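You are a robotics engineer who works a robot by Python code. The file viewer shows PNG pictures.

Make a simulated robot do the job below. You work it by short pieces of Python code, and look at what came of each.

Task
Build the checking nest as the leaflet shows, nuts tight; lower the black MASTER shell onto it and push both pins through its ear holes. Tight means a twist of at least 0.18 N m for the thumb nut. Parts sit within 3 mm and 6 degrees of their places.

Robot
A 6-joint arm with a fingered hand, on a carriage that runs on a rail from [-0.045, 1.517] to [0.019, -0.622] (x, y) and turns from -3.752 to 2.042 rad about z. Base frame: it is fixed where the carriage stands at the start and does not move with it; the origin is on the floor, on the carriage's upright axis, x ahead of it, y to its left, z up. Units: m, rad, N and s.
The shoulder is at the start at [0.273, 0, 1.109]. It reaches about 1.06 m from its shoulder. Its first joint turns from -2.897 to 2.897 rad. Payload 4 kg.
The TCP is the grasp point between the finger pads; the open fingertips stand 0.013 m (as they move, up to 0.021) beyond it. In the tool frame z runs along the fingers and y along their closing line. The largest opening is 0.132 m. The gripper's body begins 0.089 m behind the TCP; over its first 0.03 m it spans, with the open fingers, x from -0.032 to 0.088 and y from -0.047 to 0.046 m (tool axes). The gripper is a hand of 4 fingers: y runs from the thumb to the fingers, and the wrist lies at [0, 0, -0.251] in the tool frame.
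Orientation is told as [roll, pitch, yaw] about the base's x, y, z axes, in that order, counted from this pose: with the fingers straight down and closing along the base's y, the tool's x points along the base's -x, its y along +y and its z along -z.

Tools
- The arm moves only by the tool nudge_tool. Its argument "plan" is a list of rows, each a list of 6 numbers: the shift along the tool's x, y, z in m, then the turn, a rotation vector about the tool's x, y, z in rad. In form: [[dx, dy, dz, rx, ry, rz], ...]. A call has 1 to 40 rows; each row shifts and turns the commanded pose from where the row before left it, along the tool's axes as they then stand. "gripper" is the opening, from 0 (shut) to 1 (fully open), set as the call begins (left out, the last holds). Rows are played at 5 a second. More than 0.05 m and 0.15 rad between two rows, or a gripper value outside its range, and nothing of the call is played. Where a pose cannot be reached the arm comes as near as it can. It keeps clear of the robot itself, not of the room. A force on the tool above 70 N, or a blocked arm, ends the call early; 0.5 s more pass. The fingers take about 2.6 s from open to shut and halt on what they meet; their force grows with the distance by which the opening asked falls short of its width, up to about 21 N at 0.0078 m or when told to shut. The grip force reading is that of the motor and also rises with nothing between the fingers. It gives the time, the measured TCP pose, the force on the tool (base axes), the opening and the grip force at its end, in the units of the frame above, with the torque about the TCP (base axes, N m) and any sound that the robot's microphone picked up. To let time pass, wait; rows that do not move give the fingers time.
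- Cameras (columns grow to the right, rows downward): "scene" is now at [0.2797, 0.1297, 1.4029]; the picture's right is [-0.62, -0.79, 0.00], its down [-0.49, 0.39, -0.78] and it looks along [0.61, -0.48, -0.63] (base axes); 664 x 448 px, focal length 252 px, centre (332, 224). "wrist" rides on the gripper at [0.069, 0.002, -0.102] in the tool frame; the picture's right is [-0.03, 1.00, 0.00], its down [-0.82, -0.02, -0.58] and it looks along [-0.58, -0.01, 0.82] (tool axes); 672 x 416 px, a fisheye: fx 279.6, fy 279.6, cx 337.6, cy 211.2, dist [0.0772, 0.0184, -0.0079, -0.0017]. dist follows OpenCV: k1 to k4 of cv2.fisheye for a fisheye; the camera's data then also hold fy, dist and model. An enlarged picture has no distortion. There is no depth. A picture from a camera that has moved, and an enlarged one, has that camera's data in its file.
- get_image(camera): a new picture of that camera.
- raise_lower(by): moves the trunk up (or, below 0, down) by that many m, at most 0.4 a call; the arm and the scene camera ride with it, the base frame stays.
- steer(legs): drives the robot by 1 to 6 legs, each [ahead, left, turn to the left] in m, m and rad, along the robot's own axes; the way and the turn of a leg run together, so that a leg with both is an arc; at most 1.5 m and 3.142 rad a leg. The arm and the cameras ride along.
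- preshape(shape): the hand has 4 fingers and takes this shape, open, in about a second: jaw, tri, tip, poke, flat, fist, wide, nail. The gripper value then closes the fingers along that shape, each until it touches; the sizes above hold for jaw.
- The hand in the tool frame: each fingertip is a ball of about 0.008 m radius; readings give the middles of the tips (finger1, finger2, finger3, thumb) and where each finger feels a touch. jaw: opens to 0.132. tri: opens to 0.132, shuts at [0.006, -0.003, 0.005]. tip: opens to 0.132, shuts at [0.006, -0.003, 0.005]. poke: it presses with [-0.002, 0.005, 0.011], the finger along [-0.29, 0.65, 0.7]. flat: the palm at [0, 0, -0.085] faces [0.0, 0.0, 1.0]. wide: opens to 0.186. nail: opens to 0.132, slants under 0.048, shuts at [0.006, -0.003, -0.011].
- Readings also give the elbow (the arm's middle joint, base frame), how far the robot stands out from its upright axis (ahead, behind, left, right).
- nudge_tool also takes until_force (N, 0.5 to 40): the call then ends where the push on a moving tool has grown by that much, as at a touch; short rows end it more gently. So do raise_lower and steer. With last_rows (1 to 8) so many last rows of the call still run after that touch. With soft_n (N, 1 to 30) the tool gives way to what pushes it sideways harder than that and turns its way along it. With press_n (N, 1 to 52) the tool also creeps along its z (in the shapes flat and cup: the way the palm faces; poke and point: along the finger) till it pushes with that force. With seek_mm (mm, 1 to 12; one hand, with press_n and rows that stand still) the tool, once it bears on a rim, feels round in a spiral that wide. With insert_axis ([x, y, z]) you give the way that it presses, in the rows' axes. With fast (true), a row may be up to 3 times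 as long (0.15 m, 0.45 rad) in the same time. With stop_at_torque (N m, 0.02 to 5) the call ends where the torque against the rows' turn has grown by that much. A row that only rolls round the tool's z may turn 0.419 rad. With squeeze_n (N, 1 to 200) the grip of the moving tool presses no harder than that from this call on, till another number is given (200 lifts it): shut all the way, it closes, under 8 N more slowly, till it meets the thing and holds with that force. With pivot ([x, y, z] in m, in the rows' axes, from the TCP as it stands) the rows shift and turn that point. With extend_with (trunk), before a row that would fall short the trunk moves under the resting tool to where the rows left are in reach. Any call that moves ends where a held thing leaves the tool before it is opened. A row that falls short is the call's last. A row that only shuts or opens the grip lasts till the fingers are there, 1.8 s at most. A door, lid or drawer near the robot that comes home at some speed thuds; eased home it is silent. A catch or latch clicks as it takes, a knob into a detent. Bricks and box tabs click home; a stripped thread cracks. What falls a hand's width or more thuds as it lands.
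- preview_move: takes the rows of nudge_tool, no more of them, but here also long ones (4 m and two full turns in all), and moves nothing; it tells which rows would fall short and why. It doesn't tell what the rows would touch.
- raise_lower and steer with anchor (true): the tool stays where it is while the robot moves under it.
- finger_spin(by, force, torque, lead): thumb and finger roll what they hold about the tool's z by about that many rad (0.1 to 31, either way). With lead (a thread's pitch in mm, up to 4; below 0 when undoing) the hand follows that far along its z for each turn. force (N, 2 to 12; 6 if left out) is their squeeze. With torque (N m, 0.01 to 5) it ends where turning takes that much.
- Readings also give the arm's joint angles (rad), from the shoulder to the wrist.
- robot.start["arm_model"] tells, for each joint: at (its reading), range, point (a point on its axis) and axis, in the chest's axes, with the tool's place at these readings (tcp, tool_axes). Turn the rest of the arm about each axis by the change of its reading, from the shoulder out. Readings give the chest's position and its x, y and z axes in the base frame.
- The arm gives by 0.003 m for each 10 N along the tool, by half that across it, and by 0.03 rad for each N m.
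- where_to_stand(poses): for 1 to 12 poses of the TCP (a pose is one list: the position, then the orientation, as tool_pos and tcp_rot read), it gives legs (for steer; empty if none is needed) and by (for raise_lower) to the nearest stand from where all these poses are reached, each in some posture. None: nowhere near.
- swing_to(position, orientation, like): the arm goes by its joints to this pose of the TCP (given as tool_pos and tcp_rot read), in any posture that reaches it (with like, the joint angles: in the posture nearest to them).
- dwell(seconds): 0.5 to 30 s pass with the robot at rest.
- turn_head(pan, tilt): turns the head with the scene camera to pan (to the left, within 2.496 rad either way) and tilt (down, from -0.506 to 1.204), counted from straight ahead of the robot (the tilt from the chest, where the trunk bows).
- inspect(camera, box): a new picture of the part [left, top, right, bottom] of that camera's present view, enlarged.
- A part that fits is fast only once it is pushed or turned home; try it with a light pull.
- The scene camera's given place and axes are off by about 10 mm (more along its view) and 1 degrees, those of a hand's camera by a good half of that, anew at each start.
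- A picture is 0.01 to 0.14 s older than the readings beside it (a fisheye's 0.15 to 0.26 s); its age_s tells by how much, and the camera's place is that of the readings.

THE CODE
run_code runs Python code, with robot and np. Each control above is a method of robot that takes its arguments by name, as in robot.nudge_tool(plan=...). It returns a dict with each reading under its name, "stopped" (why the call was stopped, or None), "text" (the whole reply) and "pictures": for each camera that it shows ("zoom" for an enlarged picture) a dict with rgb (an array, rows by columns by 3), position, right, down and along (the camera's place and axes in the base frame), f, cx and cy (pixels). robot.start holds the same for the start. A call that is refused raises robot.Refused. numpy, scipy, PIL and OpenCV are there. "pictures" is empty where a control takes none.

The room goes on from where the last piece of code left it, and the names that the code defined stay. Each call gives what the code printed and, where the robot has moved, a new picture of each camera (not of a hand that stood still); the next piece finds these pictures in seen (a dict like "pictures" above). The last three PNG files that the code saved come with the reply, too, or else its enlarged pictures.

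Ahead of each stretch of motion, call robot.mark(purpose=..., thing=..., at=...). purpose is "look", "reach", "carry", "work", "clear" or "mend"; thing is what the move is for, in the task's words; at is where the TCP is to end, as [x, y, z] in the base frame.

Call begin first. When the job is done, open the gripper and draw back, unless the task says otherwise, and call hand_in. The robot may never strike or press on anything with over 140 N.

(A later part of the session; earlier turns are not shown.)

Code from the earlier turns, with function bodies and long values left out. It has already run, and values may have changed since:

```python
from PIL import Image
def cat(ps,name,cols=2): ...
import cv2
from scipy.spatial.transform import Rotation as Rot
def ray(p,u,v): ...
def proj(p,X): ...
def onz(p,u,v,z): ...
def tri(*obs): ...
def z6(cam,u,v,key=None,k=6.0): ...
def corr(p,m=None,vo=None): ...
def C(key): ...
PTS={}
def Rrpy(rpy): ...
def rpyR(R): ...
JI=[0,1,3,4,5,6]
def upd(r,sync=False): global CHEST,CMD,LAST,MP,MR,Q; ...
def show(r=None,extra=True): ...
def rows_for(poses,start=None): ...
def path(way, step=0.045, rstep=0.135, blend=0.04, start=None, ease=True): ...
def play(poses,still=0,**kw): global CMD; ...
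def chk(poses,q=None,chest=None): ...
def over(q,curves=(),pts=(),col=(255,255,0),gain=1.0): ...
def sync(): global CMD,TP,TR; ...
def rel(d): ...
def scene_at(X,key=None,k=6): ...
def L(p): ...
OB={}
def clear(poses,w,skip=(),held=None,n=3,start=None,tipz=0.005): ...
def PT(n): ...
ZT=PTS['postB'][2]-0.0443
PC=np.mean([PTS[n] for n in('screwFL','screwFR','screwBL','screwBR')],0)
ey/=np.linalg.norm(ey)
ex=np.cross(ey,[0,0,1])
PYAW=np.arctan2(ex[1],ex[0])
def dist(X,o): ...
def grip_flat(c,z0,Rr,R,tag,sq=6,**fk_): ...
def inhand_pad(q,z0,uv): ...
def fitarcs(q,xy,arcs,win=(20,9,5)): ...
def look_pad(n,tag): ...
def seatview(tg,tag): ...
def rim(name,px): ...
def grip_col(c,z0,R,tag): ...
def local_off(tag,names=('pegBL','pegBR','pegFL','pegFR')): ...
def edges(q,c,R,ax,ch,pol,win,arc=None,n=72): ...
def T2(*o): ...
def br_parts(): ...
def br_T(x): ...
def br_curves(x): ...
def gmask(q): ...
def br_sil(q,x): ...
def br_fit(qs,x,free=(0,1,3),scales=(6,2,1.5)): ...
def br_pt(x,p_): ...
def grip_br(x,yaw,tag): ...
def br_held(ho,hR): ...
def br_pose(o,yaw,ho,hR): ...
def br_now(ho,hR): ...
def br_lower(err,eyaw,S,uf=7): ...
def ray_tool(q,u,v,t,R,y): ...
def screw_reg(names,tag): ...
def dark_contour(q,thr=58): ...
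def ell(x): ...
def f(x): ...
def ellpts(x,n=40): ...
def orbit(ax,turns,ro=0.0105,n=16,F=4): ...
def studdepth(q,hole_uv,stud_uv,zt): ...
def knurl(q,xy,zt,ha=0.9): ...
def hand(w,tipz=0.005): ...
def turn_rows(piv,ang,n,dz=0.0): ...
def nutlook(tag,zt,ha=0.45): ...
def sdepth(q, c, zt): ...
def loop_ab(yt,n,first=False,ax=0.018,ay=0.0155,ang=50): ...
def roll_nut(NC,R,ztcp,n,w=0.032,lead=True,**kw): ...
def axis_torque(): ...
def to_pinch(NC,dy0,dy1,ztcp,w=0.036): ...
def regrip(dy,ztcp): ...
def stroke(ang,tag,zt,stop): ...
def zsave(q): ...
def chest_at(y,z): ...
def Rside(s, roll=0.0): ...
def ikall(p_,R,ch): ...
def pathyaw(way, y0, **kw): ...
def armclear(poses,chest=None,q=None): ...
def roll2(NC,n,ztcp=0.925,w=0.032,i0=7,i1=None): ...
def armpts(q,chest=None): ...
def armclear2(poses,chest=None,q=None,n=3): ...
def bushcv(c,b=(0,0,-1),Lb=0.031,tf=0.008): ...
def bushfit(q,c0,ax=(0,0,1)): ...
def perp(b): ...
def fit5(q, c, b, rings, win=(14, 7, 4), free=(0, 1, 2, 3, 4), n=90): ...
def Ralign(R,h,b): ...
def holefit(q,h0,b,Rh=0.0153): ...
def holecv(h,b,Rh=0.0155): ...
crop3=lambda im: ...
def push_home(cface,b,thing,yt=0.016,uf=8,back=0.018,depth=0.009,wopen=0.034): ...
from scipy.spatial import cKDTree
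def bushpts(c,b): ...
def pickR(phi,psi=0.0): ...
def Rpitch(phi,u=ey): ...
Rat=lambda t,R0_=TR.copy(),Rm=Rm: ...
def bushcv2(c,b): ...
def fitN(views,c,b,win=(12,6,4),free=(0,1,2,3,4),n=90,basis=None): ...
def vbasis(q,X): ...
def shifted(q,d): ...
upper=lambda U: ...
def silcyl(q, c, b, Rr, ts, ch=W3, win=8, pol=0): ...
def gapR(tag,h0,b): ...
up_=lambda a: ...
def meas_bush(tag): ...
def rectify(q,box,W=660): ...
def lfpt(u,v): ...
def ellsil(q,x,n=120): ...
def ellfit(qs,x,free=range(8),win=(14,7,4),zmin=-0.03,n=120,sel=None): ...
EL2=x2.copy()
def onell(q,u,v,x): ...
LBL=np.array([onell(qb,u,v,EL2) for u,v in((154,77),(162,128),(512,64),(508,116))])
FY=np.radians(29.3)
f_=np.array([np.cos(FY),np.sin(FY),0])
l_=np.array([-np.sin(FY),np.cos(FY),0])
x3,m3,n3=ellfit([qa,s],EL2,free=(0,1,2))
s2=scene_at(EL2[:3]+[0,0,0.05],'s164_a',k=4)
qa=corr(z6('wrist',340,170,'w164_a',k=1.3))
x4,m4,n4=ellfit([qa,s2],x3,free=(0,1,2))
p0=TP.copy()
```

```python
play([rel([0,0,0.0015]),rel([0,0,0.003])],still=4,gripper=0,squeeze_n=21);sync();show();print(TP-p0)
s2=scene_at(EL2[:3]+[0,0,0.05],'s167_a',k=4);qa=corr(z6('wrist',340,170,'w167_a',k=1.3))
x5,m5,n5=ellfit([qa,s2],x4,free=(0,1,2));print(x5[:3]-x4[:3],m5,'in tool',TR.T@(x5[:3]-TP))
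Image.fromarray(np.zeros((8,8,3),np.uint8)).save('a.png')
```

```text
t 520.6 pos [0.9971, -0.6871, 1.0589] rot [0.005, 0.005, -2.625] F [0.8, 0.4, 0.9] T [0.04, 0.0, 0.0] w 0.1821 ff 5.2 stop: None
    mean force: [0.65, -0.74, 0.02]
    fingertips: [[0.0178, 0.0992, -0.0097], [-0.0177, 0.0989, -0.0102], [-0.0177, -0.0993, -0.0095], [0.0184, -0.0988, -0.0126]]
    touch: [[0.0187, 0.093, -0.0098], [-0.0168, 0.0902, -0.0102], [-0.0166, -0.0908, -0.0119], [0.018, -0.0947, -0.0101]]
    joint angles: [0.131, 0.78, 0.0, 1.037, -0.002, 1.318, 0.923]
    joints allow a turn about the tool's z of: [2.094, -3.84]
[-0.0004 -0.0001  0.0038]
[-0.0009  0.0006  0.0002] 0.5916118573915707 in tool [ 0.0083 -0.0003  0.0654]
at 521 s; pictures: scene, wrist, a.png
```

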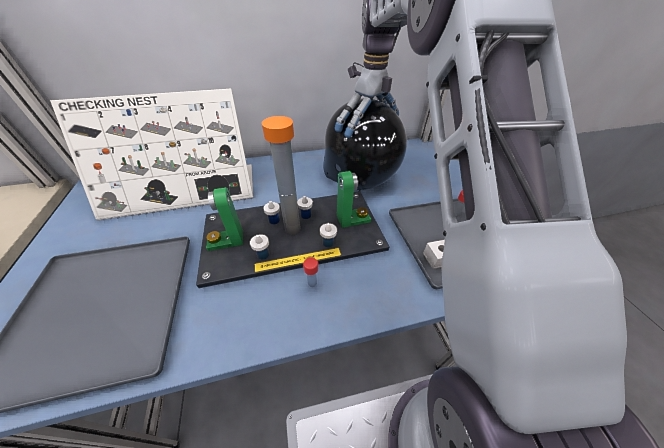

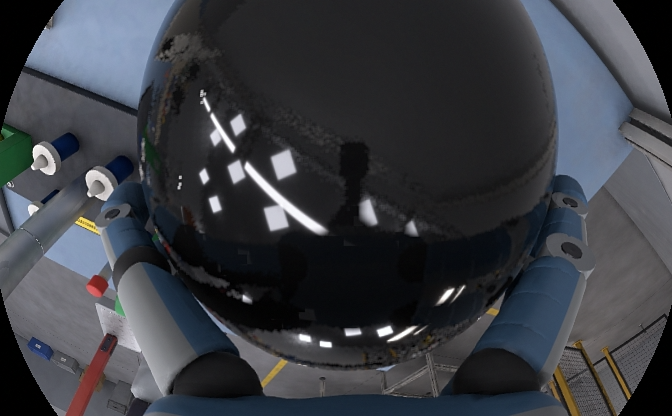

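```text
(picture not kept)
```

```python
EL2[:3]=(x3[:3]+x5[:3])/2
def sh(X): d=np.array(X)-EL2[:3];return np.array([d@f_,d@l_,d[2]]).round(4)
ks=('s0_f','s1_i','s83_a','s99_a');ims=[]
for k in ks:
    q=C(k);u,v=proj(q,EL2[:3]+0.06*f_+0.08*l_+[0,0,-0.04])[0];u0=int(np.clip(u-140,0,q['rgb'].shape[1]-280));v0=int(np.clip(v-150,0,q['rgb'].shape[0]-280));print(k,u0,v0,q['rgb'].shape)
    ims.append(cv2.resize(over(q,gain=2.2)[v0:v0+280,u0:u0+280],None,fx=2.4,fy=2.4,interpolation=cv2.INTER_CUBIC))
cat(ims,'a.png')
q=C('w160_a');print('table rear edge',[onz(C('w161_a'),u,v,ZT).round(3) for u,v in((480,15),(660,170))])
```

```text
s0_f 69 157 (448, 664, 3)
s1_i 45 139 (448, 664, 3)
s83_a 27 131 (448, 664, 3)
s99_a 64 122 (448, 664, 3)
table rear edge [array([ 1.21 , -0.671,  0.879]), array([ 1.213, -0.823,  0.879])]
at 521 s; pictures: a.png
```

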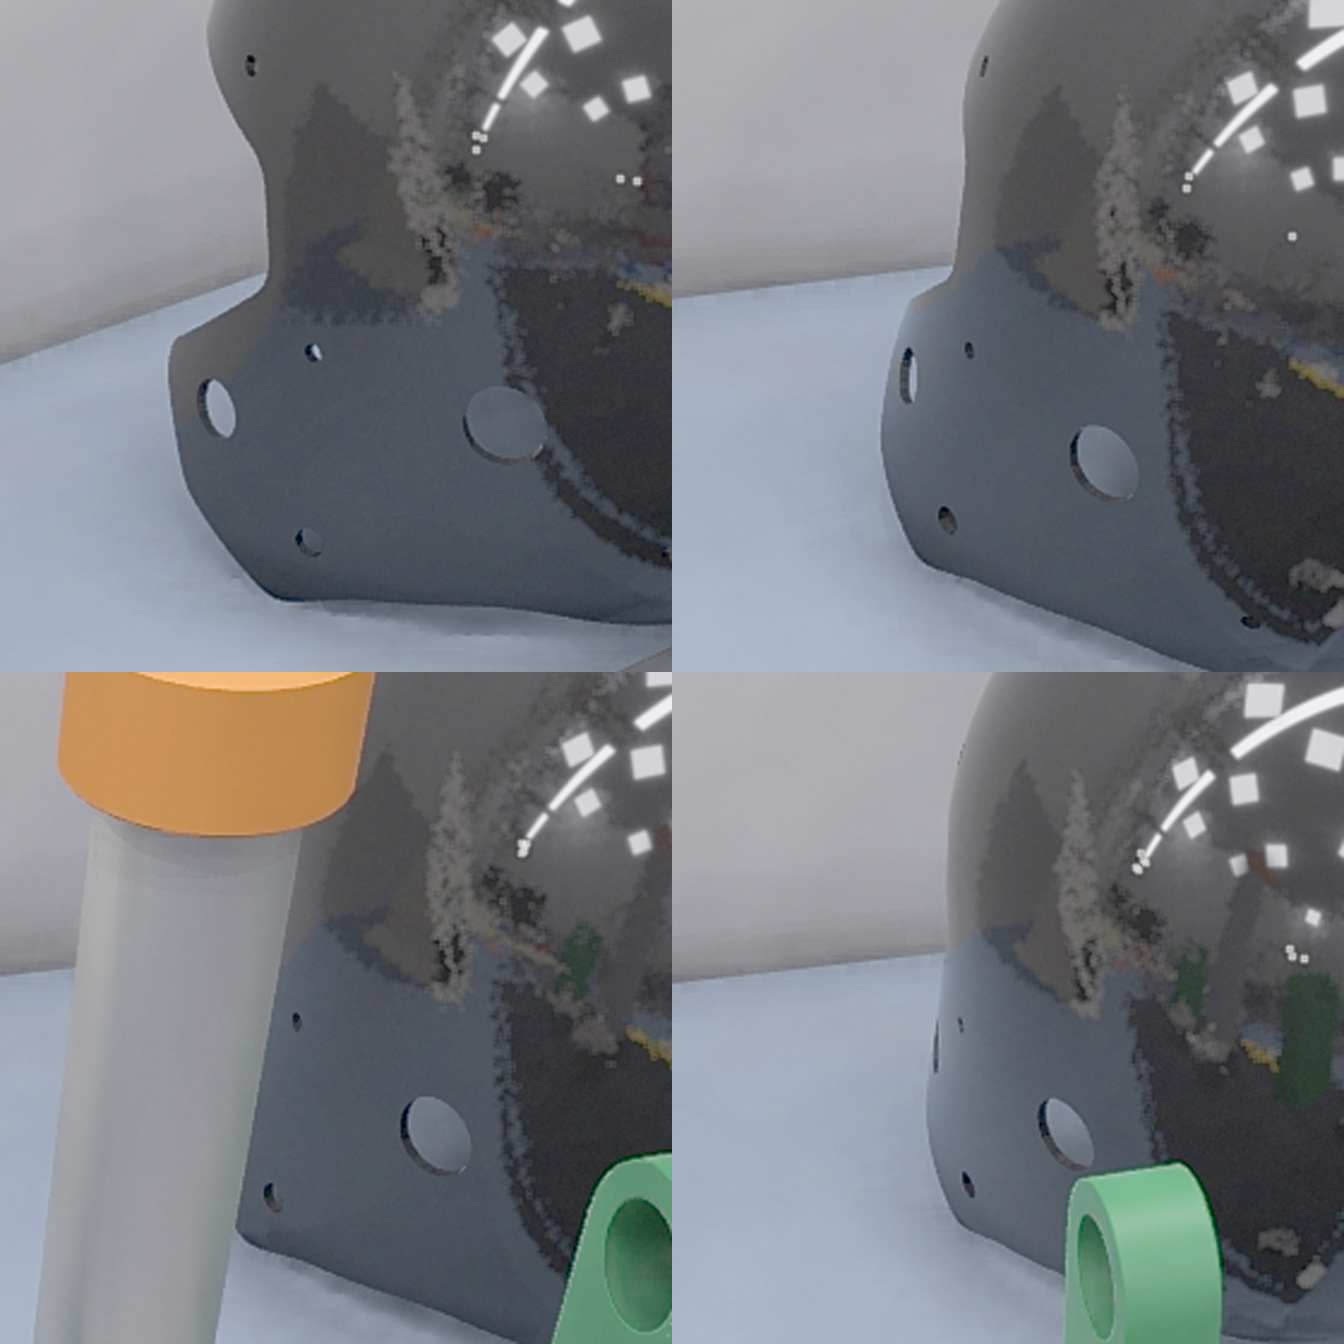

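```python
O={'s0_f':(69,157,0,0),'s1_i':(45,139,672,0),'s83_a':(27,131,0,672),'s99_a':(64,122,672,672)}
def ob_(k,u,v): u0,v0,a,b=O[k];return (C(k),u0+(u-a)/2.4,v0+(v-b)/2.4)
FE={'browhole':[('s0_f',251,66),('s1_i',984,66)],'oval':[('s0_f',217,407),('s1_i',908,376),('s99_a',936,1046)],'hole1':[('s0_f',313,352),('s1_i',969,350),('s83_a',297,1022),('s99_a',961,1025)],
'hole2':[('s0_f',309,541),('s1_i',947,520),('s83_a',272,1198),('s99_a',968,1185)],'ear':[('s0_f',505,424),('s1_i',1105,462),('s83_a',436,1134),('s99_a',1066,1133)],'foot':[('s0_f',282,599),('s1_i',927,564),('s83_a',246,1241),('s99_a',964,1227)],'flaptop':[('s0_f',177,340),('s1_i',915,298)],'notch':[('s0_f',266,287),('s1_i',950,277)]}
SF={}
for n,o in FE.items(): X,r=tri(*[ob_(*a) for a in o]);SF[n]=sh(X);print(n,X,sh(X),r)
print('foot on table',sh(onz(*ob_('s0_f',282,599),ZT)),sh(onz(*ob_('s1_i',927,564),ZT)))
q=C('s0_f')
for u,v in((209,35),(222,75),(240,122),(262,160),(268,215),(268,275)):
    try: print((u,v),sh(onell(*ob_('s0_f',u,v),EL2)))
    except Exception as e: print(e)
print('rear foot',sh(onz(q,372,416,ZT)),sh(onz(C('s1_i'),1000-672,1093-672,ZT)))
print({k:(round((PTS[k]-[*PC[:2],0])@-ex,4),round((PTS[k]-[*PC[:2],0])@-ey,4)) for k in('pegFL','pegFR','pegBL','pegBR')},[sh(x) for x in LBL])
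```

```text
browhole [ 1.0497 -0.5754  1.0342] [0.0936 0.0718 0.0414] [0.0002, 0.0002]
oval [ 1.0474 -0.5657  0.9323] [ 0.0963  0.0814 -0.0606] [0.0003, 0.0001, 0.0002]
hole1 [ 1.0071 -0.5662  0.9637] [ 0.0609  0.1006 -0.0292] [0.0004, 0.0003, 0.0003, 0.0004]
hole2 [ 1.0062 -0.5683  0.9028] [ 0.0591  0.0993 -0.0901] [0.0006, 0.0002, 0.0004, 0.0005]
ear [ 0.9485 -0.5876  0.9571] [-0.0007  0.1107 -0.0358] [0.0, 0.0003, 0.0001, 0.0002]
foot [ 1.0175 -0.5688  0.8785] [ 0.0688  0.0932 -0.1144] [0.0006, 0.0006, 0.0014, 0.0013]
flaptop [ 1.0843 -0.5807  0.9379] [ 0.1212  0.0502 -0.0549] [0.0007, 0.0007]
notch [ 1.0283 -0.5656  0.9773] [ 0.0797  0.0908 -0.0156] [0.0002, 0.0002]
foot on table [ 0.0685  0.0938 -0.1134] [ 0.0676  0.094  -0.1134]
(209, 35) [0.1181 0.0385 0.0361]
(222, 75) [0.1064 0.0596 0.0328]
(240, 122) [0.0954 0.0741 0.0253]
(262, 160) [0.0849 0.0841 0.0192]
(268, 215) [0.0808 0.0884 0.005 ]
(268, 275) [ 0.0799  0.0886 -0.013 ]
rear foot [-0.0621  0.0549 -0.1134] [-0.0628  0.0402 -0.1134]
{'pegFL': (np.float64(0.0666), np.float64(-0.0794)), 'pegFR': (np.float64(0.0669), np.float64(0.0787)), 'pegBL': (np.float64(-0.0438), np.float64(-0.0439)), 'pegBR': (np.float64(-0.0441), np.float64(0.0432))} [array([0.1103, 0.0344, 0.0569]), array([0.101 , 0.0313, 0.0736]), array([ 0.1107, -0.036 ,  0.0542]), array([ 0.1012, -0.0332,  0.0717])]
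at 521 s; pictures: none, as the robot has not moved
```

```python
sync();p0=TP.copy();y0=rpyR(TR)[2];SHIFT=0.036*np.array([np.cos(np.radians(-30)),np.sin(np.radians(-30)),0])
robot.mark(purpose='work',thing='MASTER shell',at=L(p0+SHIFT))
n=10;ps=[(p0+[0,0,-0.001],TR.copy())]+[(p0+[0,0,-0.001]+SHIFT*0.85*(i/n),Rot.from_rotvec([0,0,0.88*i/n]).as_matrix()@TR) for i in range(1,n+1)];chk(ps)
play(ps,press_n=5);sync();show();print(TP-p0,np.degrees(rpyR(TR)[2]-y0))
def labelfit(q,x):
    im=q['rgb'].astype(float);m=((im[...,0]>1.5*im[...,2]+15)&(im[...,1]>1.3*im[...,2]+10)).astype(np.uint8);m=cv2.morphologyEx(m,cv2.MORPH_CLOSE,np.ones((7,7),np.uint8));cs,_=cv2.findContours(m,cv2.RETR_EXTERNAL,cv2.CHAIN_APPROX_NONE);c=max(cs,key=cv2.contourArea)[:,0]
    with np.errstate(all='ignore'): X=np.array([onell(q,u+.5,v+.5,x) for u,v in c])
    X=X[np.isfinite(X[:,0])]-x[:3];az=np.arctan2(X[:,1],X[:,0]);a0=np.angle(np.exp(1j*az).mean());az=np.angle(np.exp(1j*(az-a0)));return np.degrees(a0+(az.max()+az.min())/2),np.degrees(az.max()-az.min()),X[:,2].max()
print('label before',labelfit(C('w167_a'),x5))
xg=EL2.copy();xg[:3]+=(TP-p0)*[1,1,0];xg[6]=FY+0.88
s2=scene_at(xg[:3],'s170_a',k=4);qa=corr(z6('wrist',340,170,'w170_a',k=1.3));x6,m6,n6=ellfit([qa,s2],xg,free=(0,1,2,6));print(x6,m6,'in tool',TR.T@(x6[:3]-TP),'label',labelfit(qa,x6))
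cat([over(qa,[ellsil(qa,x6)],gain=2),over(s2,[ellsil(s2,x6)],gain=2)],'a.png')
```

```text
n 11 worst 0.0 qmin [ 0.1322  0.7831  0.8435 -0.0005  1.3197  0.0246] qmax [0.1496 0.8829 1.0337 0.0037 1.4115 0.9227]
t 523.3 pos [1.0227, -0.703, 1.0587] rot [0.004, 0.001, -1.754] F [0.0, 0.4, 6.0] T [0.07, 0.01, -0.25] w 0.1832 ff 5.0 stop: None
    fingertips: [[0.0178, 0.0992, -0.0097], [-0.0177, 0.0989, -0.0102], [-0.0173, -0.0985, -0.0109], [0.0184, -0.0988, -0.0126]]
    touch: [[0.0191, 0.0921, -0.0095], [-0.0176, 0.0913, -0.01], [-0.0172, -0.0912, -0.0121], [0.0181, -0.0938, -0.0082]]
    joint angles: [0.147, 0.878, 0.0, 0.852, 0.002, 1.408, 0.037]
    joints allow a turn about the tool's z of: [2.967, -2.967]
[ 0.0267 -0.0139 -0.0005] 49.925661561319956
label before (np.float64(28.88997937380534), np.float64(35.65362631459338), np.float64(0.07570187652502991))
[ 1.0252 -0.6956  0.9917  0.1324  0.1122  0.1303  1.3254  0.3354] 0.626510706138087 in tool [0.0065 0.0007 0.0658] label (np.float64(79.19408559727965), np.float64(37.29286061614801), np.float64(0.07336587800253358))
at 523 s; pictures: scene, wrist, a.png
```

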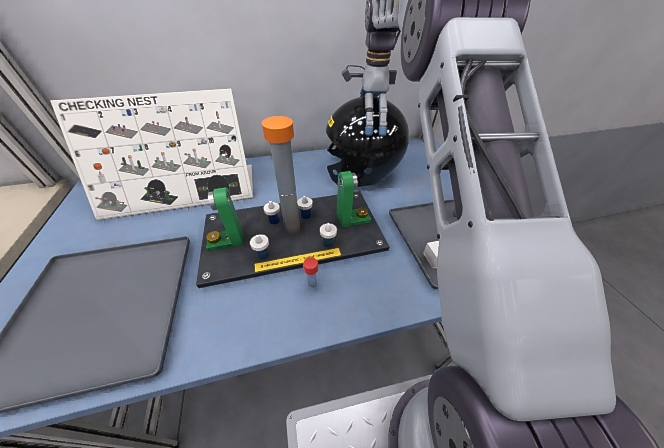

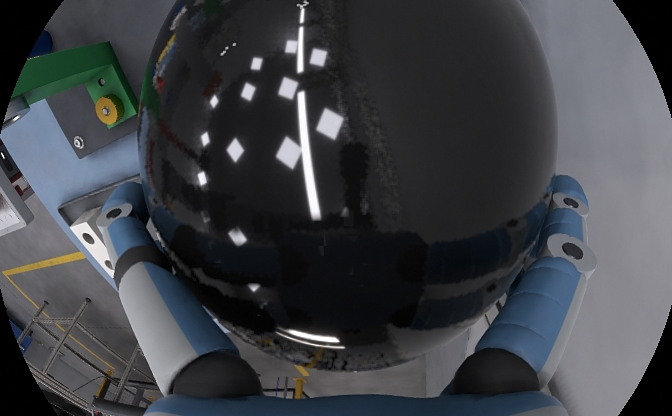

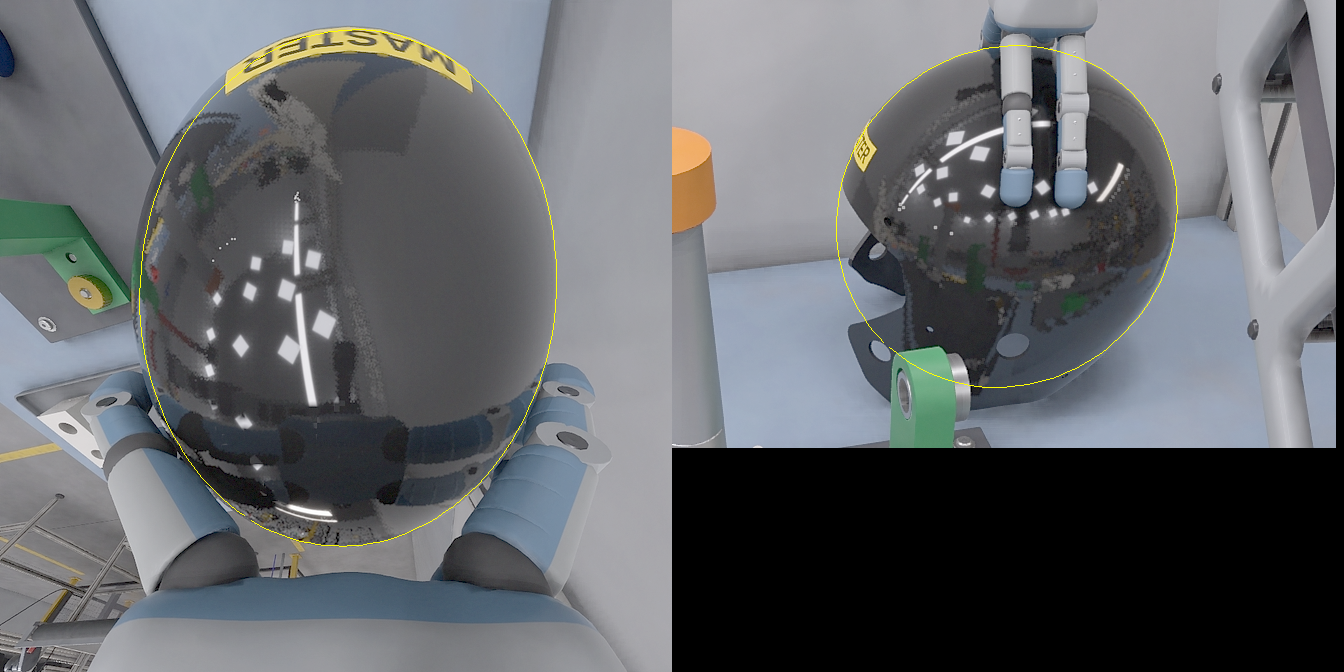

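```python
sync();p0=TP.copy();y0=rpyR(TR)[2];ang=np.radians(182-79.2);SH2=0.016*np.array([np.cos(np.radians(-35)),np.sin(np.radians(-35)),0]);n=18
ps=[(p0+SH2*min(1,i/4),Rot.from_rotvec([0,0,ang*i/n]).as_matrix()@TR) for i in range(1,n+1)];chk(ps)
robot.mark(purpose='work',thing='MASTER shell',at=L(p0+SH2))
play(ps,press_n=5);sync();show();print(TP-p0,np.degrees(rpyR(TR)[2]-y0))
xg=x6.copy();xg[6]=np.radians(182);xg[:2]=(TP+TR@[0.0075,0,0])[:2]
s2=scene_at(xg[:3],'s171_a',k=4);qa=corr(z6('wrist',340,170,'w171_a',k=1.3));x7,m7,n7=ellfit([qa,s2],xg,free=(0,1,2));print(x7,m7,'in tool',TR.T@(x7[:3]-TP),'label',labelfit(qa,x7),labelfit(s2,x7))
s3=scene_at(xg[:3]+[-0.08,0,-0.02],'s171_b',k=5)
cat([over(qa,[ellsil(qa,x7)],gain=2),cv2.resize(over(s3,gain=2.2)[:,108:556],(672,672))],'a.png')
```

```text
n 18 worst 0.0 qmin [ 0.1493  0.898   0.7101  0.0012  1.4272 -1.7682] qmax [ 0.1573  0.9505  0.8129  0.0035  1.4823 -0.0656]
t 527.3 pos [1.0347, -0.7112, 1.0589] rot [0.008, 0.003, 0.04] F [-0.4, -0.4, 4.7] T [0.0, -0.01, -0.23] w 0.184 ff 5.1 stop: None
    fingertips: [[0.0178, 0.0992, -0.0097], [-0.0181, 0.0988, -0.0096], [-0.0179, -0.1005, -0.0103], [0.0184, -0.0988, -0.0126]]
    touch: [[0.0184, 0.0926, -0.0109], [-0.016, 0.0901, -0.0096], [-0.017, -0.0904, -0.0119], [0.0195, -0.0935, -0.0088]]
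    joint angles: [0.159, 0.948, 0.0, 0.716, 0.005, 1.484, -1.77]
    joints allow a turn about the tool's z of: [4.712, -1.222]
[ 0.0109 -0.0084  0.0011] 102.9050968860855
[ 1.0268 -0.7106  0.9928  0.1324  0.1122  0.1303  3.1765  0.3354] 0.6506343645865589 in tool [ 0.007  -0.0006  0.0659] label (np.float64(-180.08740923257116), np.float64(37.09444815939217), np.float64(0.07565838432899774)) (np.float64(-178.90293718765585), np.float64(36.78721730028067), np.float64(0.07710536602173002))
at 527 s; pictures: scene, wrist, a.png
```

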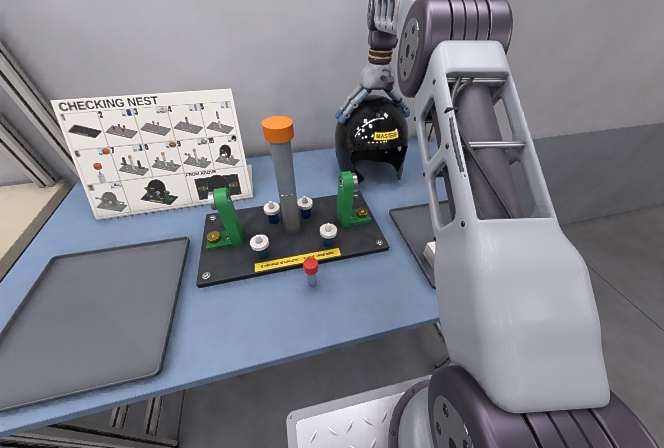

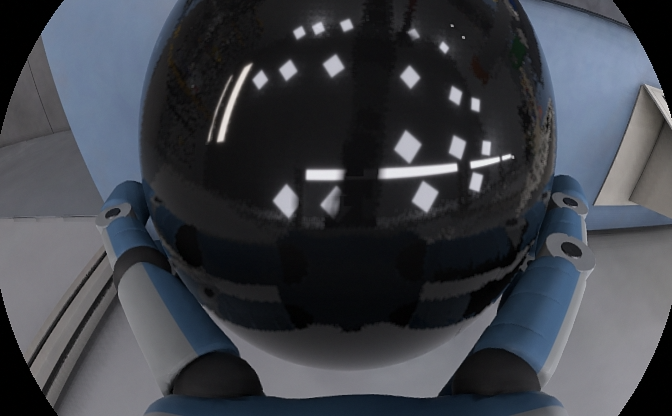

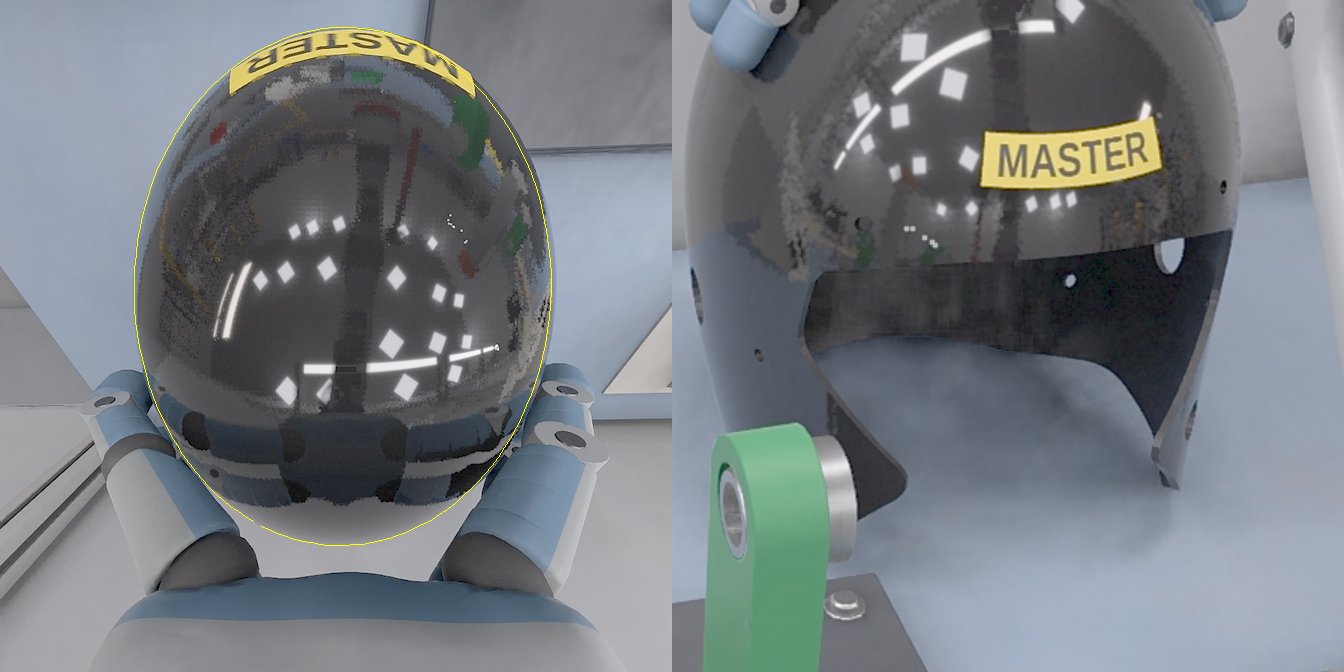

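```python
EL3=x7.copy();EL3[6]=np.radians(181);FY=EL3[6];f_=np.array([np.cos(FY),np.sin(FY),0]);l_=np.array([-np.sin(FY),np.cos(FY),0]);EL2=EL3.copy()
px=lambda x,y:(s3,108+(x-672)/1.5,y/1.5)
for p_ in((822,271),(860,268),(900,266),(1000,261),(1060,255),(1100,250),(1170,239),(1215,232),(812,285),(801,330)): print(p_,sh(onell(*px(*p_),EL3)))
print('holes',sh(onell(*px(861,224),EL3)),sh(onell(*px(1223,187),EL3)))
def onell_in(q,u,v,x):
    c,Re,rr=ell(x);rr=rr-0.004;o,d=ray(q,u,v);o2=Re.T@(o-c)/rr;d2=Re.T@d/rr;A=d2@d2;B=o2@d2;Cc=o2@o2-1;t=(-B+np.sqrt(B*B-A*Cc))/A;return o+t*d
for p_ in((820,352),(900,338),(1000,343),(1100,362),(1170,255)): print('inner',p_,sh(onell_in(*px(*p_),EL3)))
def S2B(X,c=None,R=None): return (EL3[:3] if c is None else c)+np.atleast_2d(X)@(np.stack([f_,l_,[0,0,1.]]) if R is None else R.T)
pts=[S2B(v*[1,s_,1])[0] for v in SF.values() for s_ in(1,-1)]
Image.fromarray(over(s3,pts=pts,gain=2.2)).resize((1328,896)).save('a.png')
```

```text
(822, 271) [ 0.0849 -0.0841  0.0199]
(860, 268) [ 0.0963 -0.0733  0.0261]
(900, 266) [ 0.106  -0.0613  0.0307]
(1000, 261) [ 0.1216 -0.029   0.0374]
(1060, 255) [ 0.1253 -0.0075  0.0393]
(1100, 250) [0.1252 0.0081 0.0394]
(1170, 239) [0.1177 0.0398 0.0362]
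(1215, 232) [0.1016 0.0675 0.0275]
(812, 285) [ 0.0825 -0.0869  0.013 ]
(801, 330) [ 0.08   -0.0892 -0.0075]
holes [ 0.0913 -0.0726  0.0411] [0.0921 0.0721 0.0407]
inner (820, 352) [-0.0567 -0.0329 -0.1062]
inner (900, 338) [-0.064   0.0102 -0.1083]
inner (1000, 343) [-0.0405  0.0525 -0.1027]
inner (1100, 362) [ 0.0112  0.0793 -0.0855]
inner (1170, 255) [ 0.01    0.1036 -0.0353]
at 527 s; pictures: a.png
```

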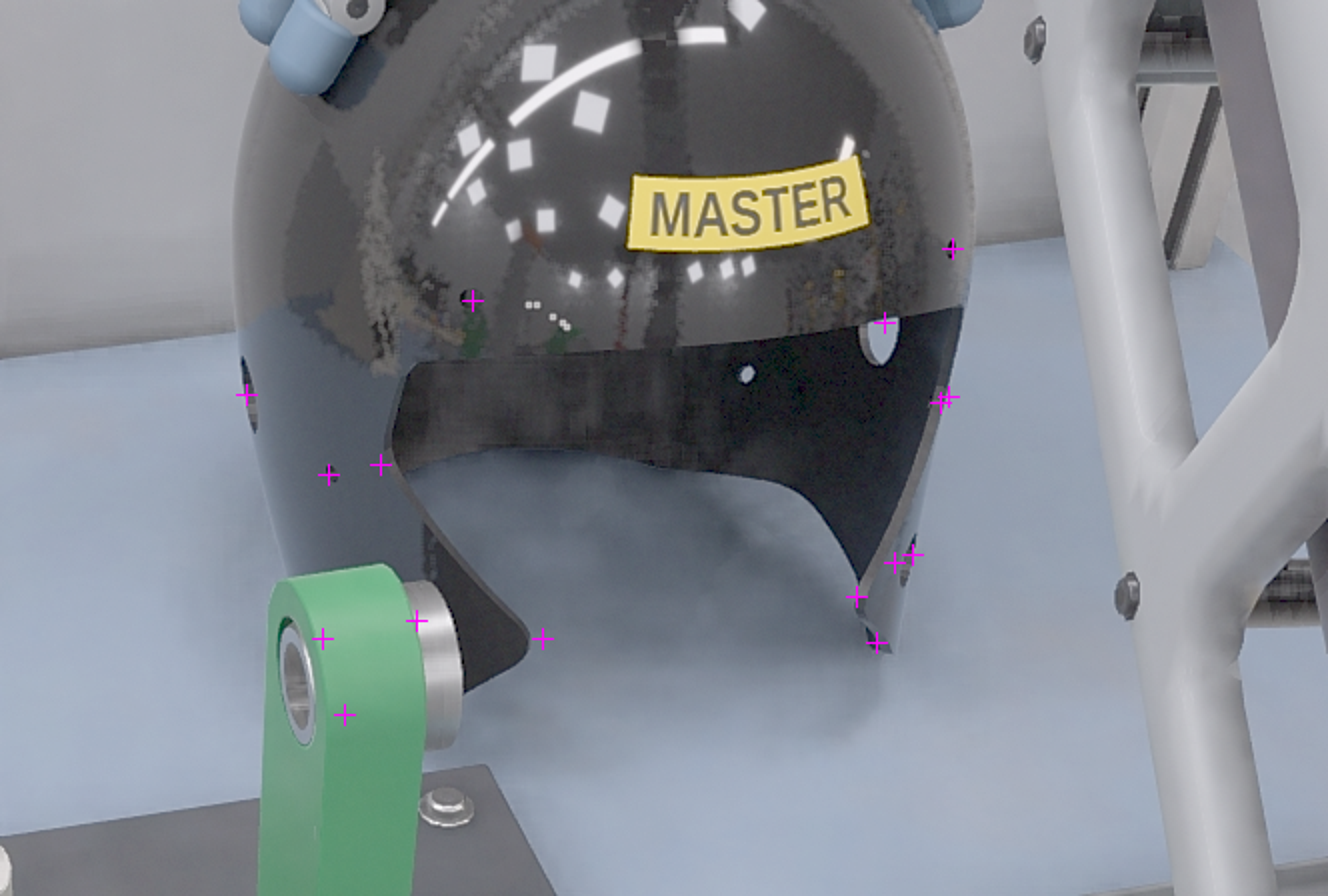

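```python
def shellcloud():
    out=[];wts=[]
    for th in(0.0,0.004):
        for az in np.radians(np.arange(-180,180,1.5)):
            for z in np.arange(-0.113,0.1305,0.0025):
                x=EL3.copy();rr=x[3:6]-th;Re=Rot.from_euler('Y',x[7]).as_matrix();A=Re@np.diag(1/rr**2)@Re.T;d=np.array([np.cos(az),np.sin(az),0])
                def rad(z_):
                    a=d@A@d;b=d@A[:,2]*z_;c=A[2,2]*z_*z_-1;D=b*b-a*c;return (-b+np.sqrt(D))/a if D>0 else None
                r=rad(z)
                if z<0:
                    w=np.interp(abs(np.degrees(az)),[0,60,90,135,180],[1,0.95,0.6,0.15,0.1]);r0=rad(0.0)+0.004*w*(abs(az)<1);r=(1-w)*(r or 0.03)+w*r0*(1-0.06*(z/0.113)**2)
                if r is None or r<=0: continue
                f,l=r*d[0],abs(r*d[1])
                if f>0.06:
                    brow=np.interp(l,[0,0.03,0.061,0.073,0.084,0.088],[0.0393,0.0372,0.0307,0.026,0.0195,0.005])
                    if -0.015<z<brow and l<0.088: continue
                    if z<=-0.015 and l<np.interp(z,[-0.113,-0.078,-0.055,-0.015],[0.09,0.052,0.052,0.088]): continue
                out.append([f,r*d[1],z]);wts.append(r*(th==0)/max(0.25,np.sqrt(max(0,1-(max(z,0)/0.131)**2))))
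    return np.array(out),np.array(wts)
SCL,wts=shellcloud();print(len(SCL),'centre of area',(SCL*wts[:,None]).sum(0)/wts.sum())
OB['shell']=('p',cKDTree(S2B(SCL)));OB['table']=('b',np.array([0.88,-0.4,ZT-0.05]),np.eye(3),np.array([0.335,0.62,0.05]))
hand_old=hand
def hand(w,tipz=0.005):
    yt=w/2+0.008;W_=[0,0.052,0.132,0.186];yd=np.interp(w,W_,[0.026,0.048,0.072,0.093]);yp=np.interp(w,W_,[0.042,0.055,0.060,0.072]);zt=np.interp(w,[0.132,0.186],[tipz,-0.012]);zd=np.interp(w,W_,[-0.01,-0.012,-0.02,-0.035]);zp=np.interp(w,[0.132,0.186],[-0.046,-0.06]);S=[]
    for sx in(-1,1):
        for sy in(-1,1):
            J=np.array([[0.018*sx,sy*(yt+0.001),zt+0.001,0.010],[0.018*sx,sy*yd,zd,0.011],[0.018*sx,sy*yp,zp,0.0125],[0.018*sx,sy*0.034,-0.095,0.013]])
            for a_,b_ in zip(J[:-1],J[1:]): S+=[a_+(b_-a_)*t for t in np.linspace(0,1,5)]
            for z in(-0.101,-0.113,-0.125,-0.14): S+=[[0.020*sx,yy*sy,z,0.012] for yy in(0,0.012,0.024,0.035)]+[[0.007*sx,0.035*sy,z,0.012]]
    S+=[[0.082,0.002+y,z,0.010] for y in(-0.012,0,0.012) for z in(-0.099,)]+[[0.092,0.002+y,-0.112,0.010] for y in(-0.012,0,0.012)]+[[0.072,0.002,-0.115,0.02],[0.05,0,-0.115,0.012],[0.065,0,-0.135,0.012]]
    S+=[[0,0,z,0.034] for z in(-0.155,-0.165,-0.175)]+[[0,0,-0.195,0.04],[0,0,-0.215,0.04],[0,0,-0.251,0.055]]
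    return np.array(S)
def Rin(th,az):
    z=np.array([np.cos(th)*np.cos(az),np.cos(th)*np.sin(az),np.sin(th)]);x=np.array([np.sin(th)*np.cos(az),np.sin(th)*np.sin(az),-np.cos(th)]);return np.stack([x,np.cross(z,x),z],1)
AZ=FY-np.pi
def inpose(f,z,th): return (S2B([f,0,z])[0],Rin(np.radians(th),AZ))
from scipy.optimize import minimize
for f in(0.16,0.13,0.10,0.07,0.04,0.02,0.0,-0.015,-0.03):
    best=max(((clear([inpose(f,z,th)]*2,0.02,n=1)[0][1],z,th) for z in np.arange(-0.03,0.04,0.004) for th in np.arange(-28,16,4)),key=lambda t:t[0]);print(f,np.round(best,3),clear([inpose(f,*best[1:])]*2,0.02,n=3))
```

```text
40690 centre of area [-0.0139 -0.      0.0177]
0.16 [  0.042  -0.022 -28.   ] [('trayR', 0.042), ('shell', 0.043), ('table', 0.053)]
0.13 [  0.028  -0.022 -28.   ] [('shell', 0.028), ('trayR', 0.042), ('table', 0.053)]
0.1 [  0.017  -0.018 -16.   ] [('shell', 0.017), ('trayR', 0.017), ('table', 0.028)]
0.07 [  0.011  -0.026 -20.   ] [('shell', 0.011), ('trayR', 0.022), ('table', 0.029)]
0.04 [  0.011  -0.03  -16.   ] [('shell', 0.011), ('table', 0.016), ('plate', 0.039)]
0.02 [  0.009  -0.026 -12.   ] [('shell', 0.009), ('table', 0.011), ('plate', 0.039)]
0.0 [ 0.008  0.018 12.   ] [('table', 0.008), ('shell', 0.01), ('trayR', 0.015)]
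-0.015 [ 0.009  0.022 12.   ] [('shell', 0.009), ('table', 0.012), ('trayR', 0.017)]
-0.03 [ 0.011  0.022 12.   ] [('shell', 0.011), ('table', 0.012), ('trayR', 0.018)]
at 527 s; pictures: none, as the robot has not moved
```

```python
ENT=[]
for f,th in((0.16,-22),(0.13,-20),(0.10,-17),(0.075,-13),(0.05,-8),(0.025,-2),(0.0,4),(-0.015,7.5),(-0.03,10)):
    best=max(((clear([inpose(f,z,th)]*2,0.02,n=1)[0][1],z) for z in np.arange(-0.035,0.04,0.001)),key=lambda t:t[0]);ENT.append((f,best[1],th));print(f,th,np.round(best,3),clear([inpose(f,best[1],th)]*2,0.02,n=3))
for z in(0.02,0.024,0.028,0.032):
    p,R=inpose(-0.03,z,10);H=hand(0.17);X=p+H[:,:3]@R.T;d=dist(X,OB['shell'])-H[:,3];body=H[:,2]<-0.099
    print(z,'body',round(d[body].min(),4),'tips',[ (sh(X[i]).tolist(),round(d[i],4)) for i in(0,len(H)//2+20) if H[i,2]>-0.02],'links',round(d[(H[:,2]<-0.03)&~body].min(),4))
p,R=inpose(-0.03,0.026,10);HS=R.T@(EL3[:3]-p);print(HS)
SFIN=np.array([PC[0],PC[1],1.023+0.0357]);Rf=Rin(np.radians(10),PYAW)
for nm,(p_,R_) in dict(pre=inpose(*ENT[0]),hold=(p,R),up=(p+[0,0,0.31],R),over=(SFIN+[0,0,0.25]-Rf@HS,Rf),fin=(SFIN-Rf@HS,Rf),out=(SFIN-Rf@HS-ex*0.19+[0,0,-0.02],Rin(np.radians(-20),PYAW))).items():
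    for zc in(1.09,1.2):
        print(nm,zc,p_.round(3),[s_ for s_ in ikall(p_,R_,chest_at(-0.596,zc) if zc>1.1 else CHEST) if s_[4]<0])
```

```text
0.16 -22 [ 0.035 -0.014] [('trayR', 0.035), ('shell', 0.036), ('table', 0.046)]
0.13 -20 [ 0.026 -0.018] [('shell', 0.026), ('trayR', 0.026), ('table', 0.037)]
0.1 -17 [ 0.017 -0.019] [('shell', 0.017), ('trayR', 0.018), ('table', 0.029)]
0.075 -13 [ 0.013 -0.019] [('shell', 0.013), ('trayR', 0.016), ('table', 0.02)]
0.05 -8 [ 0.011 -0.017] [('table', 0.011), ('shell', 0.011), ('trayR', 0.038)]
0.025 -2 [ 0.008 -0.007] [('table', 0.008), ('shell', 0.009), ('plate', 0.039)]
0.0 4 [0.008 0.004] [('table', 0.008), ('shell', 0.008), ('trayR', 0.035)]
-0.015 7.5 [0.009 0.012] [('shell', 0.009), ('table', 0.009), ('trayR', 0.027)]
-0.03 10 [0.011 0.018] [('shell', 0.011), ('table', 0.011), ('trayR', 0.022)]
0.02 body 0.0087 tips [([-0.021, 0.094, 0.0367], np.float64(-0.0022))] links 0.0063
0.024 body 0.0051 tips [([-0.021, 0.094, 0.0407], np.float64(-0.0033))] links 0.0053
0.028 body 0.0017 tips [([-0.021, 0.094, 0.0447], np.float64(-0.0045))] links 0.0041
0.032 body -0.0018 tips [([-0.021, 0.094, 0.0487], np.float64(-0.0058))] links 0.0028
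[ 0.0204  0.     -0.0341]
pre 1.09 [ 0.867 -0.713  0.979] [[0.35, 0.53, 2.43, -0.4, -1.02, -1.49]]
pre 1.2 [ 0.867 -0.713  0.979] [[0.3, 0.86, 2.22, -0.33, -1.13, -1.55]]
hold 1.09 [ 1.057 -0.71   1.019] [[0.23, 0.91, 1.89, -0.25, -1.41, -1.49]]
hold 1.2 [ 1.057 -0.71   1.019] [[0.21, 1.21, 1.58, -0.22, -1.4, -1.49]]
up 1.09 [ 1.057 -0.71   1.329] [[0.23, 0.38, 1.81, -0.34, -0.82, -1.29]]
up 1.2 [ 1.057 -0.71   1.329] [[0.21, 0.63, 1.71, -0.27, -0.97, -1.38]]
over 1.09 [ 0.813 -0.427  1.335] [[-0.54, -0.08, 2.39, 0.6, -1.03, -2.01]]
over 1.2 [ 0.813 -0.427  1.335] [[-0.46, 0.25, 2.38, 0.45, -1.29, -1.78]]
fin 1.09 [ 0.813 -0.427  1.085] [[-0.54, 0.6, 2.55, 0.51, -1.75, -1.57]]
fin 1.2 [ 0.813 -0.427  1.085] [[-0.46, 0.94, 2.32, 0.44, -1.85, -1.52]]
out 1.09 [ 0.624 -0.433  1.065] []
out 1.2 [ 0.624 -0.433  1.065] []
at 527 s; pictures: none, as the robot has not moved
```

```python
pose6=lambda p_,R_:[*map(float,p_),*map(float,rpyR(R_))]
def finpose(f,z,th,daz=0.0,l=0.0): return (SFIN-ex*f+ey*l+[0,0,z],Rin(np.radians(th),PYAW+daz))
ALL=[inpose(*ENT[0]),inpose(-0.03,0.026,10),finpose(-0.03,0.026+0.25,10),finpose(-0.03,0.026,10),finpose(0.05,-0.012,-4),finpose(0.10,-0.012,-8),finpose(0.15,-0.012,-10)]
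print(rpyR(ALL[0][1]),Rrpy(rpyR(ALL[0][1]))-ALL[0][1])
print(robot.where_to_stand(poses=[pose6(*a) for a in ALL])['text'])
print(robot.where_to_stand(poses=[pose6(*a) for a in ALL[3:]])['text'])
def chest_h(y,z,hd):
    cp,cR=chest_at(y,z);c0=np.array([0.012+(-0.393-y)*0.03,y,0]);Rz=Rot.from_rotvec([0,0,hd]).as_matrix();return (c0+Rz@(cp-c0),Rz@cR)
for y,z,hd in((-0.596,1.09,-0.5),(-0.596,1.09,-0.7),(-0.596,1.2,-0.4),(-0.596,1.31,0),(-0.596,0.85,0),(-0.2,1.2,0),(-0.1,1.09,0),(-0.1,1.2,0)):
    ch=chest_h(y,z,hd);print((y,z,hd),ch[0].round(2))
    for a in ALL: print('    ',[s_ for s_ in ikall(*a,ch) if s_[4]<0][:1])
```

```text
[ 0.     -1.1868  0.0175] [[-0. -0.  0.]
 [-0.  0.  0.]
 [ 0.  0. -0.]]
legs: [[-0.0008, 0.0294, 0.0]]
by: -0.3
legs: []
by: 0.2
(-0.596, 1.09, -0.5) [ 0.27 -0.73  1.09]
     [[-0.54, 0.54, 2.4, 0.02, -0.98, -1.58]]
     [[-0.53, 0.94, 1.82, 0.01, -1.36, -1.58]]
     [[-1.28, 0.16, 2.11, 0.84, -1.11, -2.19]]
     [[-1.28, 0.67, 2.23, 0.74, -1.57, -1.73]]
     [[-1.43, 0.56, 2.4, 0.92, -1.39, -1.71]]
     [[-1.55, 0.49, 2.48, 1.05, -1.34, -1.72]]
     [[-1.68, 0.44, 2.54, 1.18, -1.34, -1.71]]
(-0.596, 1.09, -0.7) [ 0.23 -0.78  1.09]
     [[-0.85, 0.57, 2.29, 0.16, -0.92, -1.62]]
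     [[-0.81, 0.98, 1.7, 0.1, -1.28, -1.61]]
     [[-1.5, 0.28, 1.95, 0.88, -1.1, -2.24]]
     [[-1.5, 0.73, 2.07, 0.76, -1.49, -1.81]]
     [[-1.64, 0.61, 2.24, 0.95, -1.33, -1.8]]
     [[-1.74, 0.54, 2.32, 1.06, -1.29, -1.81]]
     [[-1.85, 0.5, 2.39, 1.17, -1.29, -1.81]]
(-0.596, 1.2, -0.4) [ 0.22 -0.68  1.2 ]
     [[-0.32, 0.86, 2.22, -0.1, -1.13, -1.56]]
     [[-0.35, 1.21, 1.56, -0.07, -1.37, -1.54]]
     [[-1.03, 0.35, 2.21, 0.62, -1.27, -1.9]]
     [[-1.03, 0.95, 2.16, 0.6, -1.71, -1.59]]
     [[-1.16, 0.87, 2.36, 0.73, -1.57, -1.51]]
     [[-1.26, 0.82, 2.47, 0.82, -1.53, -1.46]]
     [[-1.38, 0.8, 2.55, 0.94, -1.52, -1.4]]
(-0.596, 1.31, 0) [ 0.14 -0.6   1.31]
     [[0.24, 1.17, 1.81, -0.28, -1.03, -1.52]]
     [[0.18, 1.61, 0.9, -0.21, -1.13, -1.44]]
     [[-0.36, 0.63, 2.15, 0.33, -1.4, -1.69]]
     [[-0.36, 1.22, 1.92, 0.33, -1.74, -1.57]]
     [[-0.44, 1.16, 2.16, 0.41, -1.67, -1.5]]
     [[-0.49, 1.13, 2.3, 0.46, -1.69, -1.44]]
     [[-0.57, 1.14, 2.41, 0.54, -1.75, -1.36]]
(-0.596, 0.85, 0) [ 0.34 -0.6   0.85]
     [[0.39, -0.09, 2.33, -0.99, -0.45, -0.79]]
     [[0.25, 0.4, 1.99, -0.3, -1.03, -1.36]]
     [[-0.61, -0.32, 1.93, 1.21, -0.62, -2.82]]
     [[-0.61, -0.13, 2.48, 0.66, -1.09, -2.03]]
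     []
     []
     []
(-0.2, 1.2, 0) [ 0.23 -0.2   1.2 ]
     [[0.91, 1.12, 1.38, -1.28, -0.88, -0.9]]
     []
     [[0.61, 0.33, 2.25, -0.66, -1.29, -1.23]]
     [[0.61, 0.94, 2.19, -0.64, -1.74, -1.57]]
     [[0.75, 0.87, 2.39, -0.78, -1.58, -1.65]]
     [[0.86, 0.82, 2.49, -0.88, -1.54, -1.7]]
     [[1.0, 0.8, 2.57, -1.0, -1.52, -1.77]]
(-0.1, 1.09, 0) [ 0.29 -0.1   1.09]
     [[1.06, 1.04, 1.18, -1.61, -0.95, -0.54]]
     []
     [[0.87, 0.19, 2.06, -0.98, -1.2, -0.86]]
     [[0.87, 0.68, 2.19, -0.88, -1.58, -1.36]]
     [[1.04, 0.58, 2.33, -1.1, -1.39, -1.37]]
     [[1.16, 0.52, 2.39, -1.22, -1.35, -1.35]]
     [[1.28, 0.48, 2.44, -1.36, -1.34, -1.35]]
(-0.1, 1.2, 0) [ 0.23 -0.1   1.2 ]
     [[0.99, 1.3, 0.94, -1.55, -0.9, -0.56]]
     []
     [[0.78, 0.44, 2.05, -0.83, -1.29, -1.1]]
     [[0.78, 0.97, 2.0, -0.79, -1.63, -1.45]]
     [[0.92, 0.89, 2.18, -0.96, -1.46, -1.51]]
     [[1.02, 0.83, 2.27, -1.06, -1.41, -1.53]]
     [[1.13, 0.8, 2.33, -1.16, -1.39, -1.56]]
at 527 s; pictures: scene, wrist
```

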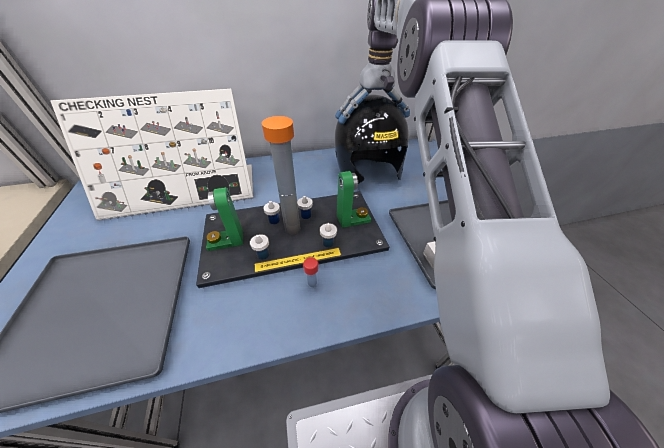

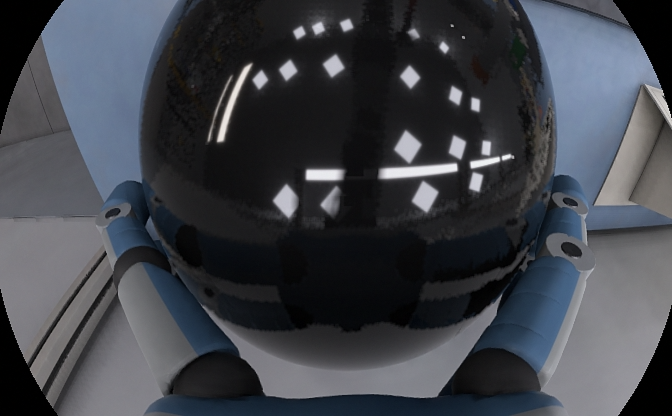

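```python
sync();D_=np.radians;Gw=lambda w:float(w/0.186)
pre=inpose(0.165,-0.014,-22)
way=[(TP+[-0.008,0,0.028],TR.copy()),([0.93,-0.712,1.105],Rin(D_(-78),D_(-9))),([0.85,-0.713,1.07],Rin(D_(-58),D_(-12.5))),([0.84,-0.713,1.01],Rin(D_(-37),D_(-9))),pre]
ps=path(way,blend=0.03,step=0.03,rstep=0.085);qs=chk(ps);print(qs[:,JI].round(2))
k=next(i for i,(p_,R_) in enumerate(ps) if p_[0]<0.89)
print(k,len(ps),[clear([a,a],0.186,n=1)[0] for a in ps[:k+1]])
print([clear([a,a],max(0.02,0.186-0.009*max(0,i-2)),n=1)[0] for i,a in enumerate(ps[k:])]);OBs=OB.pop('table');print(armclear2(ps));OB['table']=OBs
print(robot.preview_move(plan=rows_for(ps))['text'])
```

```text
n 18 worst 0.0 qmin [ 0.1589  0.1875  0.7185 -1.0451 -1.0247 -1.7717] qmax [ 0.3556  0.9246  2.4498  0.0437  1.5034 -0.5459]
[[ 0.16  0.92  0.72  0.01  1.5  -1.77]
 [ 0.17  0.78  0.94  0.01  1.37 -1.74]
 [ 0.17  0.66  1.17  0.01  1.22 -1.69]
 [ 0.18  0.54  1.35  0.01  1.08 -1.64]
 [ 0.19  0.45  1.52  0.01  0.94 -1.61]
 [ 0.19  0.37  1.68  0.    0.79 -1.59]
 [ 0.2   0.3   1.82  0.    0.63 -1.58]
 [ 0.2   0.24  1.95 -0.    0.47 -1.57]
 [ 0.21  0.2   2.07 -0.    0.32 -1.56]
 [ 0.21  0.19  2.17  0.04  0.15 -1.62]
 [ 0.22  0.2   2.25 -1.05 -0.02 -0.55]
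 [ 0.23  0.22  2.32 -0.21 -0.19 -1.4 ]
 [ 0.24  0.25  2.38 -0.17 -0.37 -1.46]
 [ 0.26  0.3   2.42 -0.2  -0.54 -1.47]
 [ 0.29  0.36  2.44 -0.26 -0.69 -1.46]
 [ 0.31  0.42  2.45 -0.32 -0.83 -1.47]
 [ 0.34  0.49  2.45 -0.38 -0.97 -1.49]
 [ 0.36  0.52  2.44 -0.41 -1.02 -1.5 ]]
6 18 [('shell', 0.008), ('shell', 0.018), ('shell', 0.023), ('shell', 0.031), ('shell', 0.037), ('shell', 0.042), ('shell', 0.047)]
[('shell', 0.047), ('shell', 0.053), ('brR', 0.049), ('brR', 0.041), ('bush1', 0.037), ('bush1', 0.033), ('bush1', 0.035), ('bush1', 0.04), ('shell', 0.041), ('shell', 0.042), ('trayR', 0.043), ('trayR', 0.035)]
[('block', 0.096), ('bush1', 0.101), ('brR', 0.101)]
would fall short: row 11, 12, 13, 14, 15, 16, 17, 18 (row 11: the arm can't take that pose from this posture; short by 0.005 m and 0.035 rad; another posture of the arm reaches the last pose; with extend_with the robot looks for a place from which the rows are in reach)
fingertips at the last pose, as now bent (base frame): [[0.845, -0.618, 0.963], [0.859, -0.618, 0.996], [0.862, -0.816, 0.997], [0.846, -0.816, 0.964]]
at 527 s; pictures: scene, wrist
```

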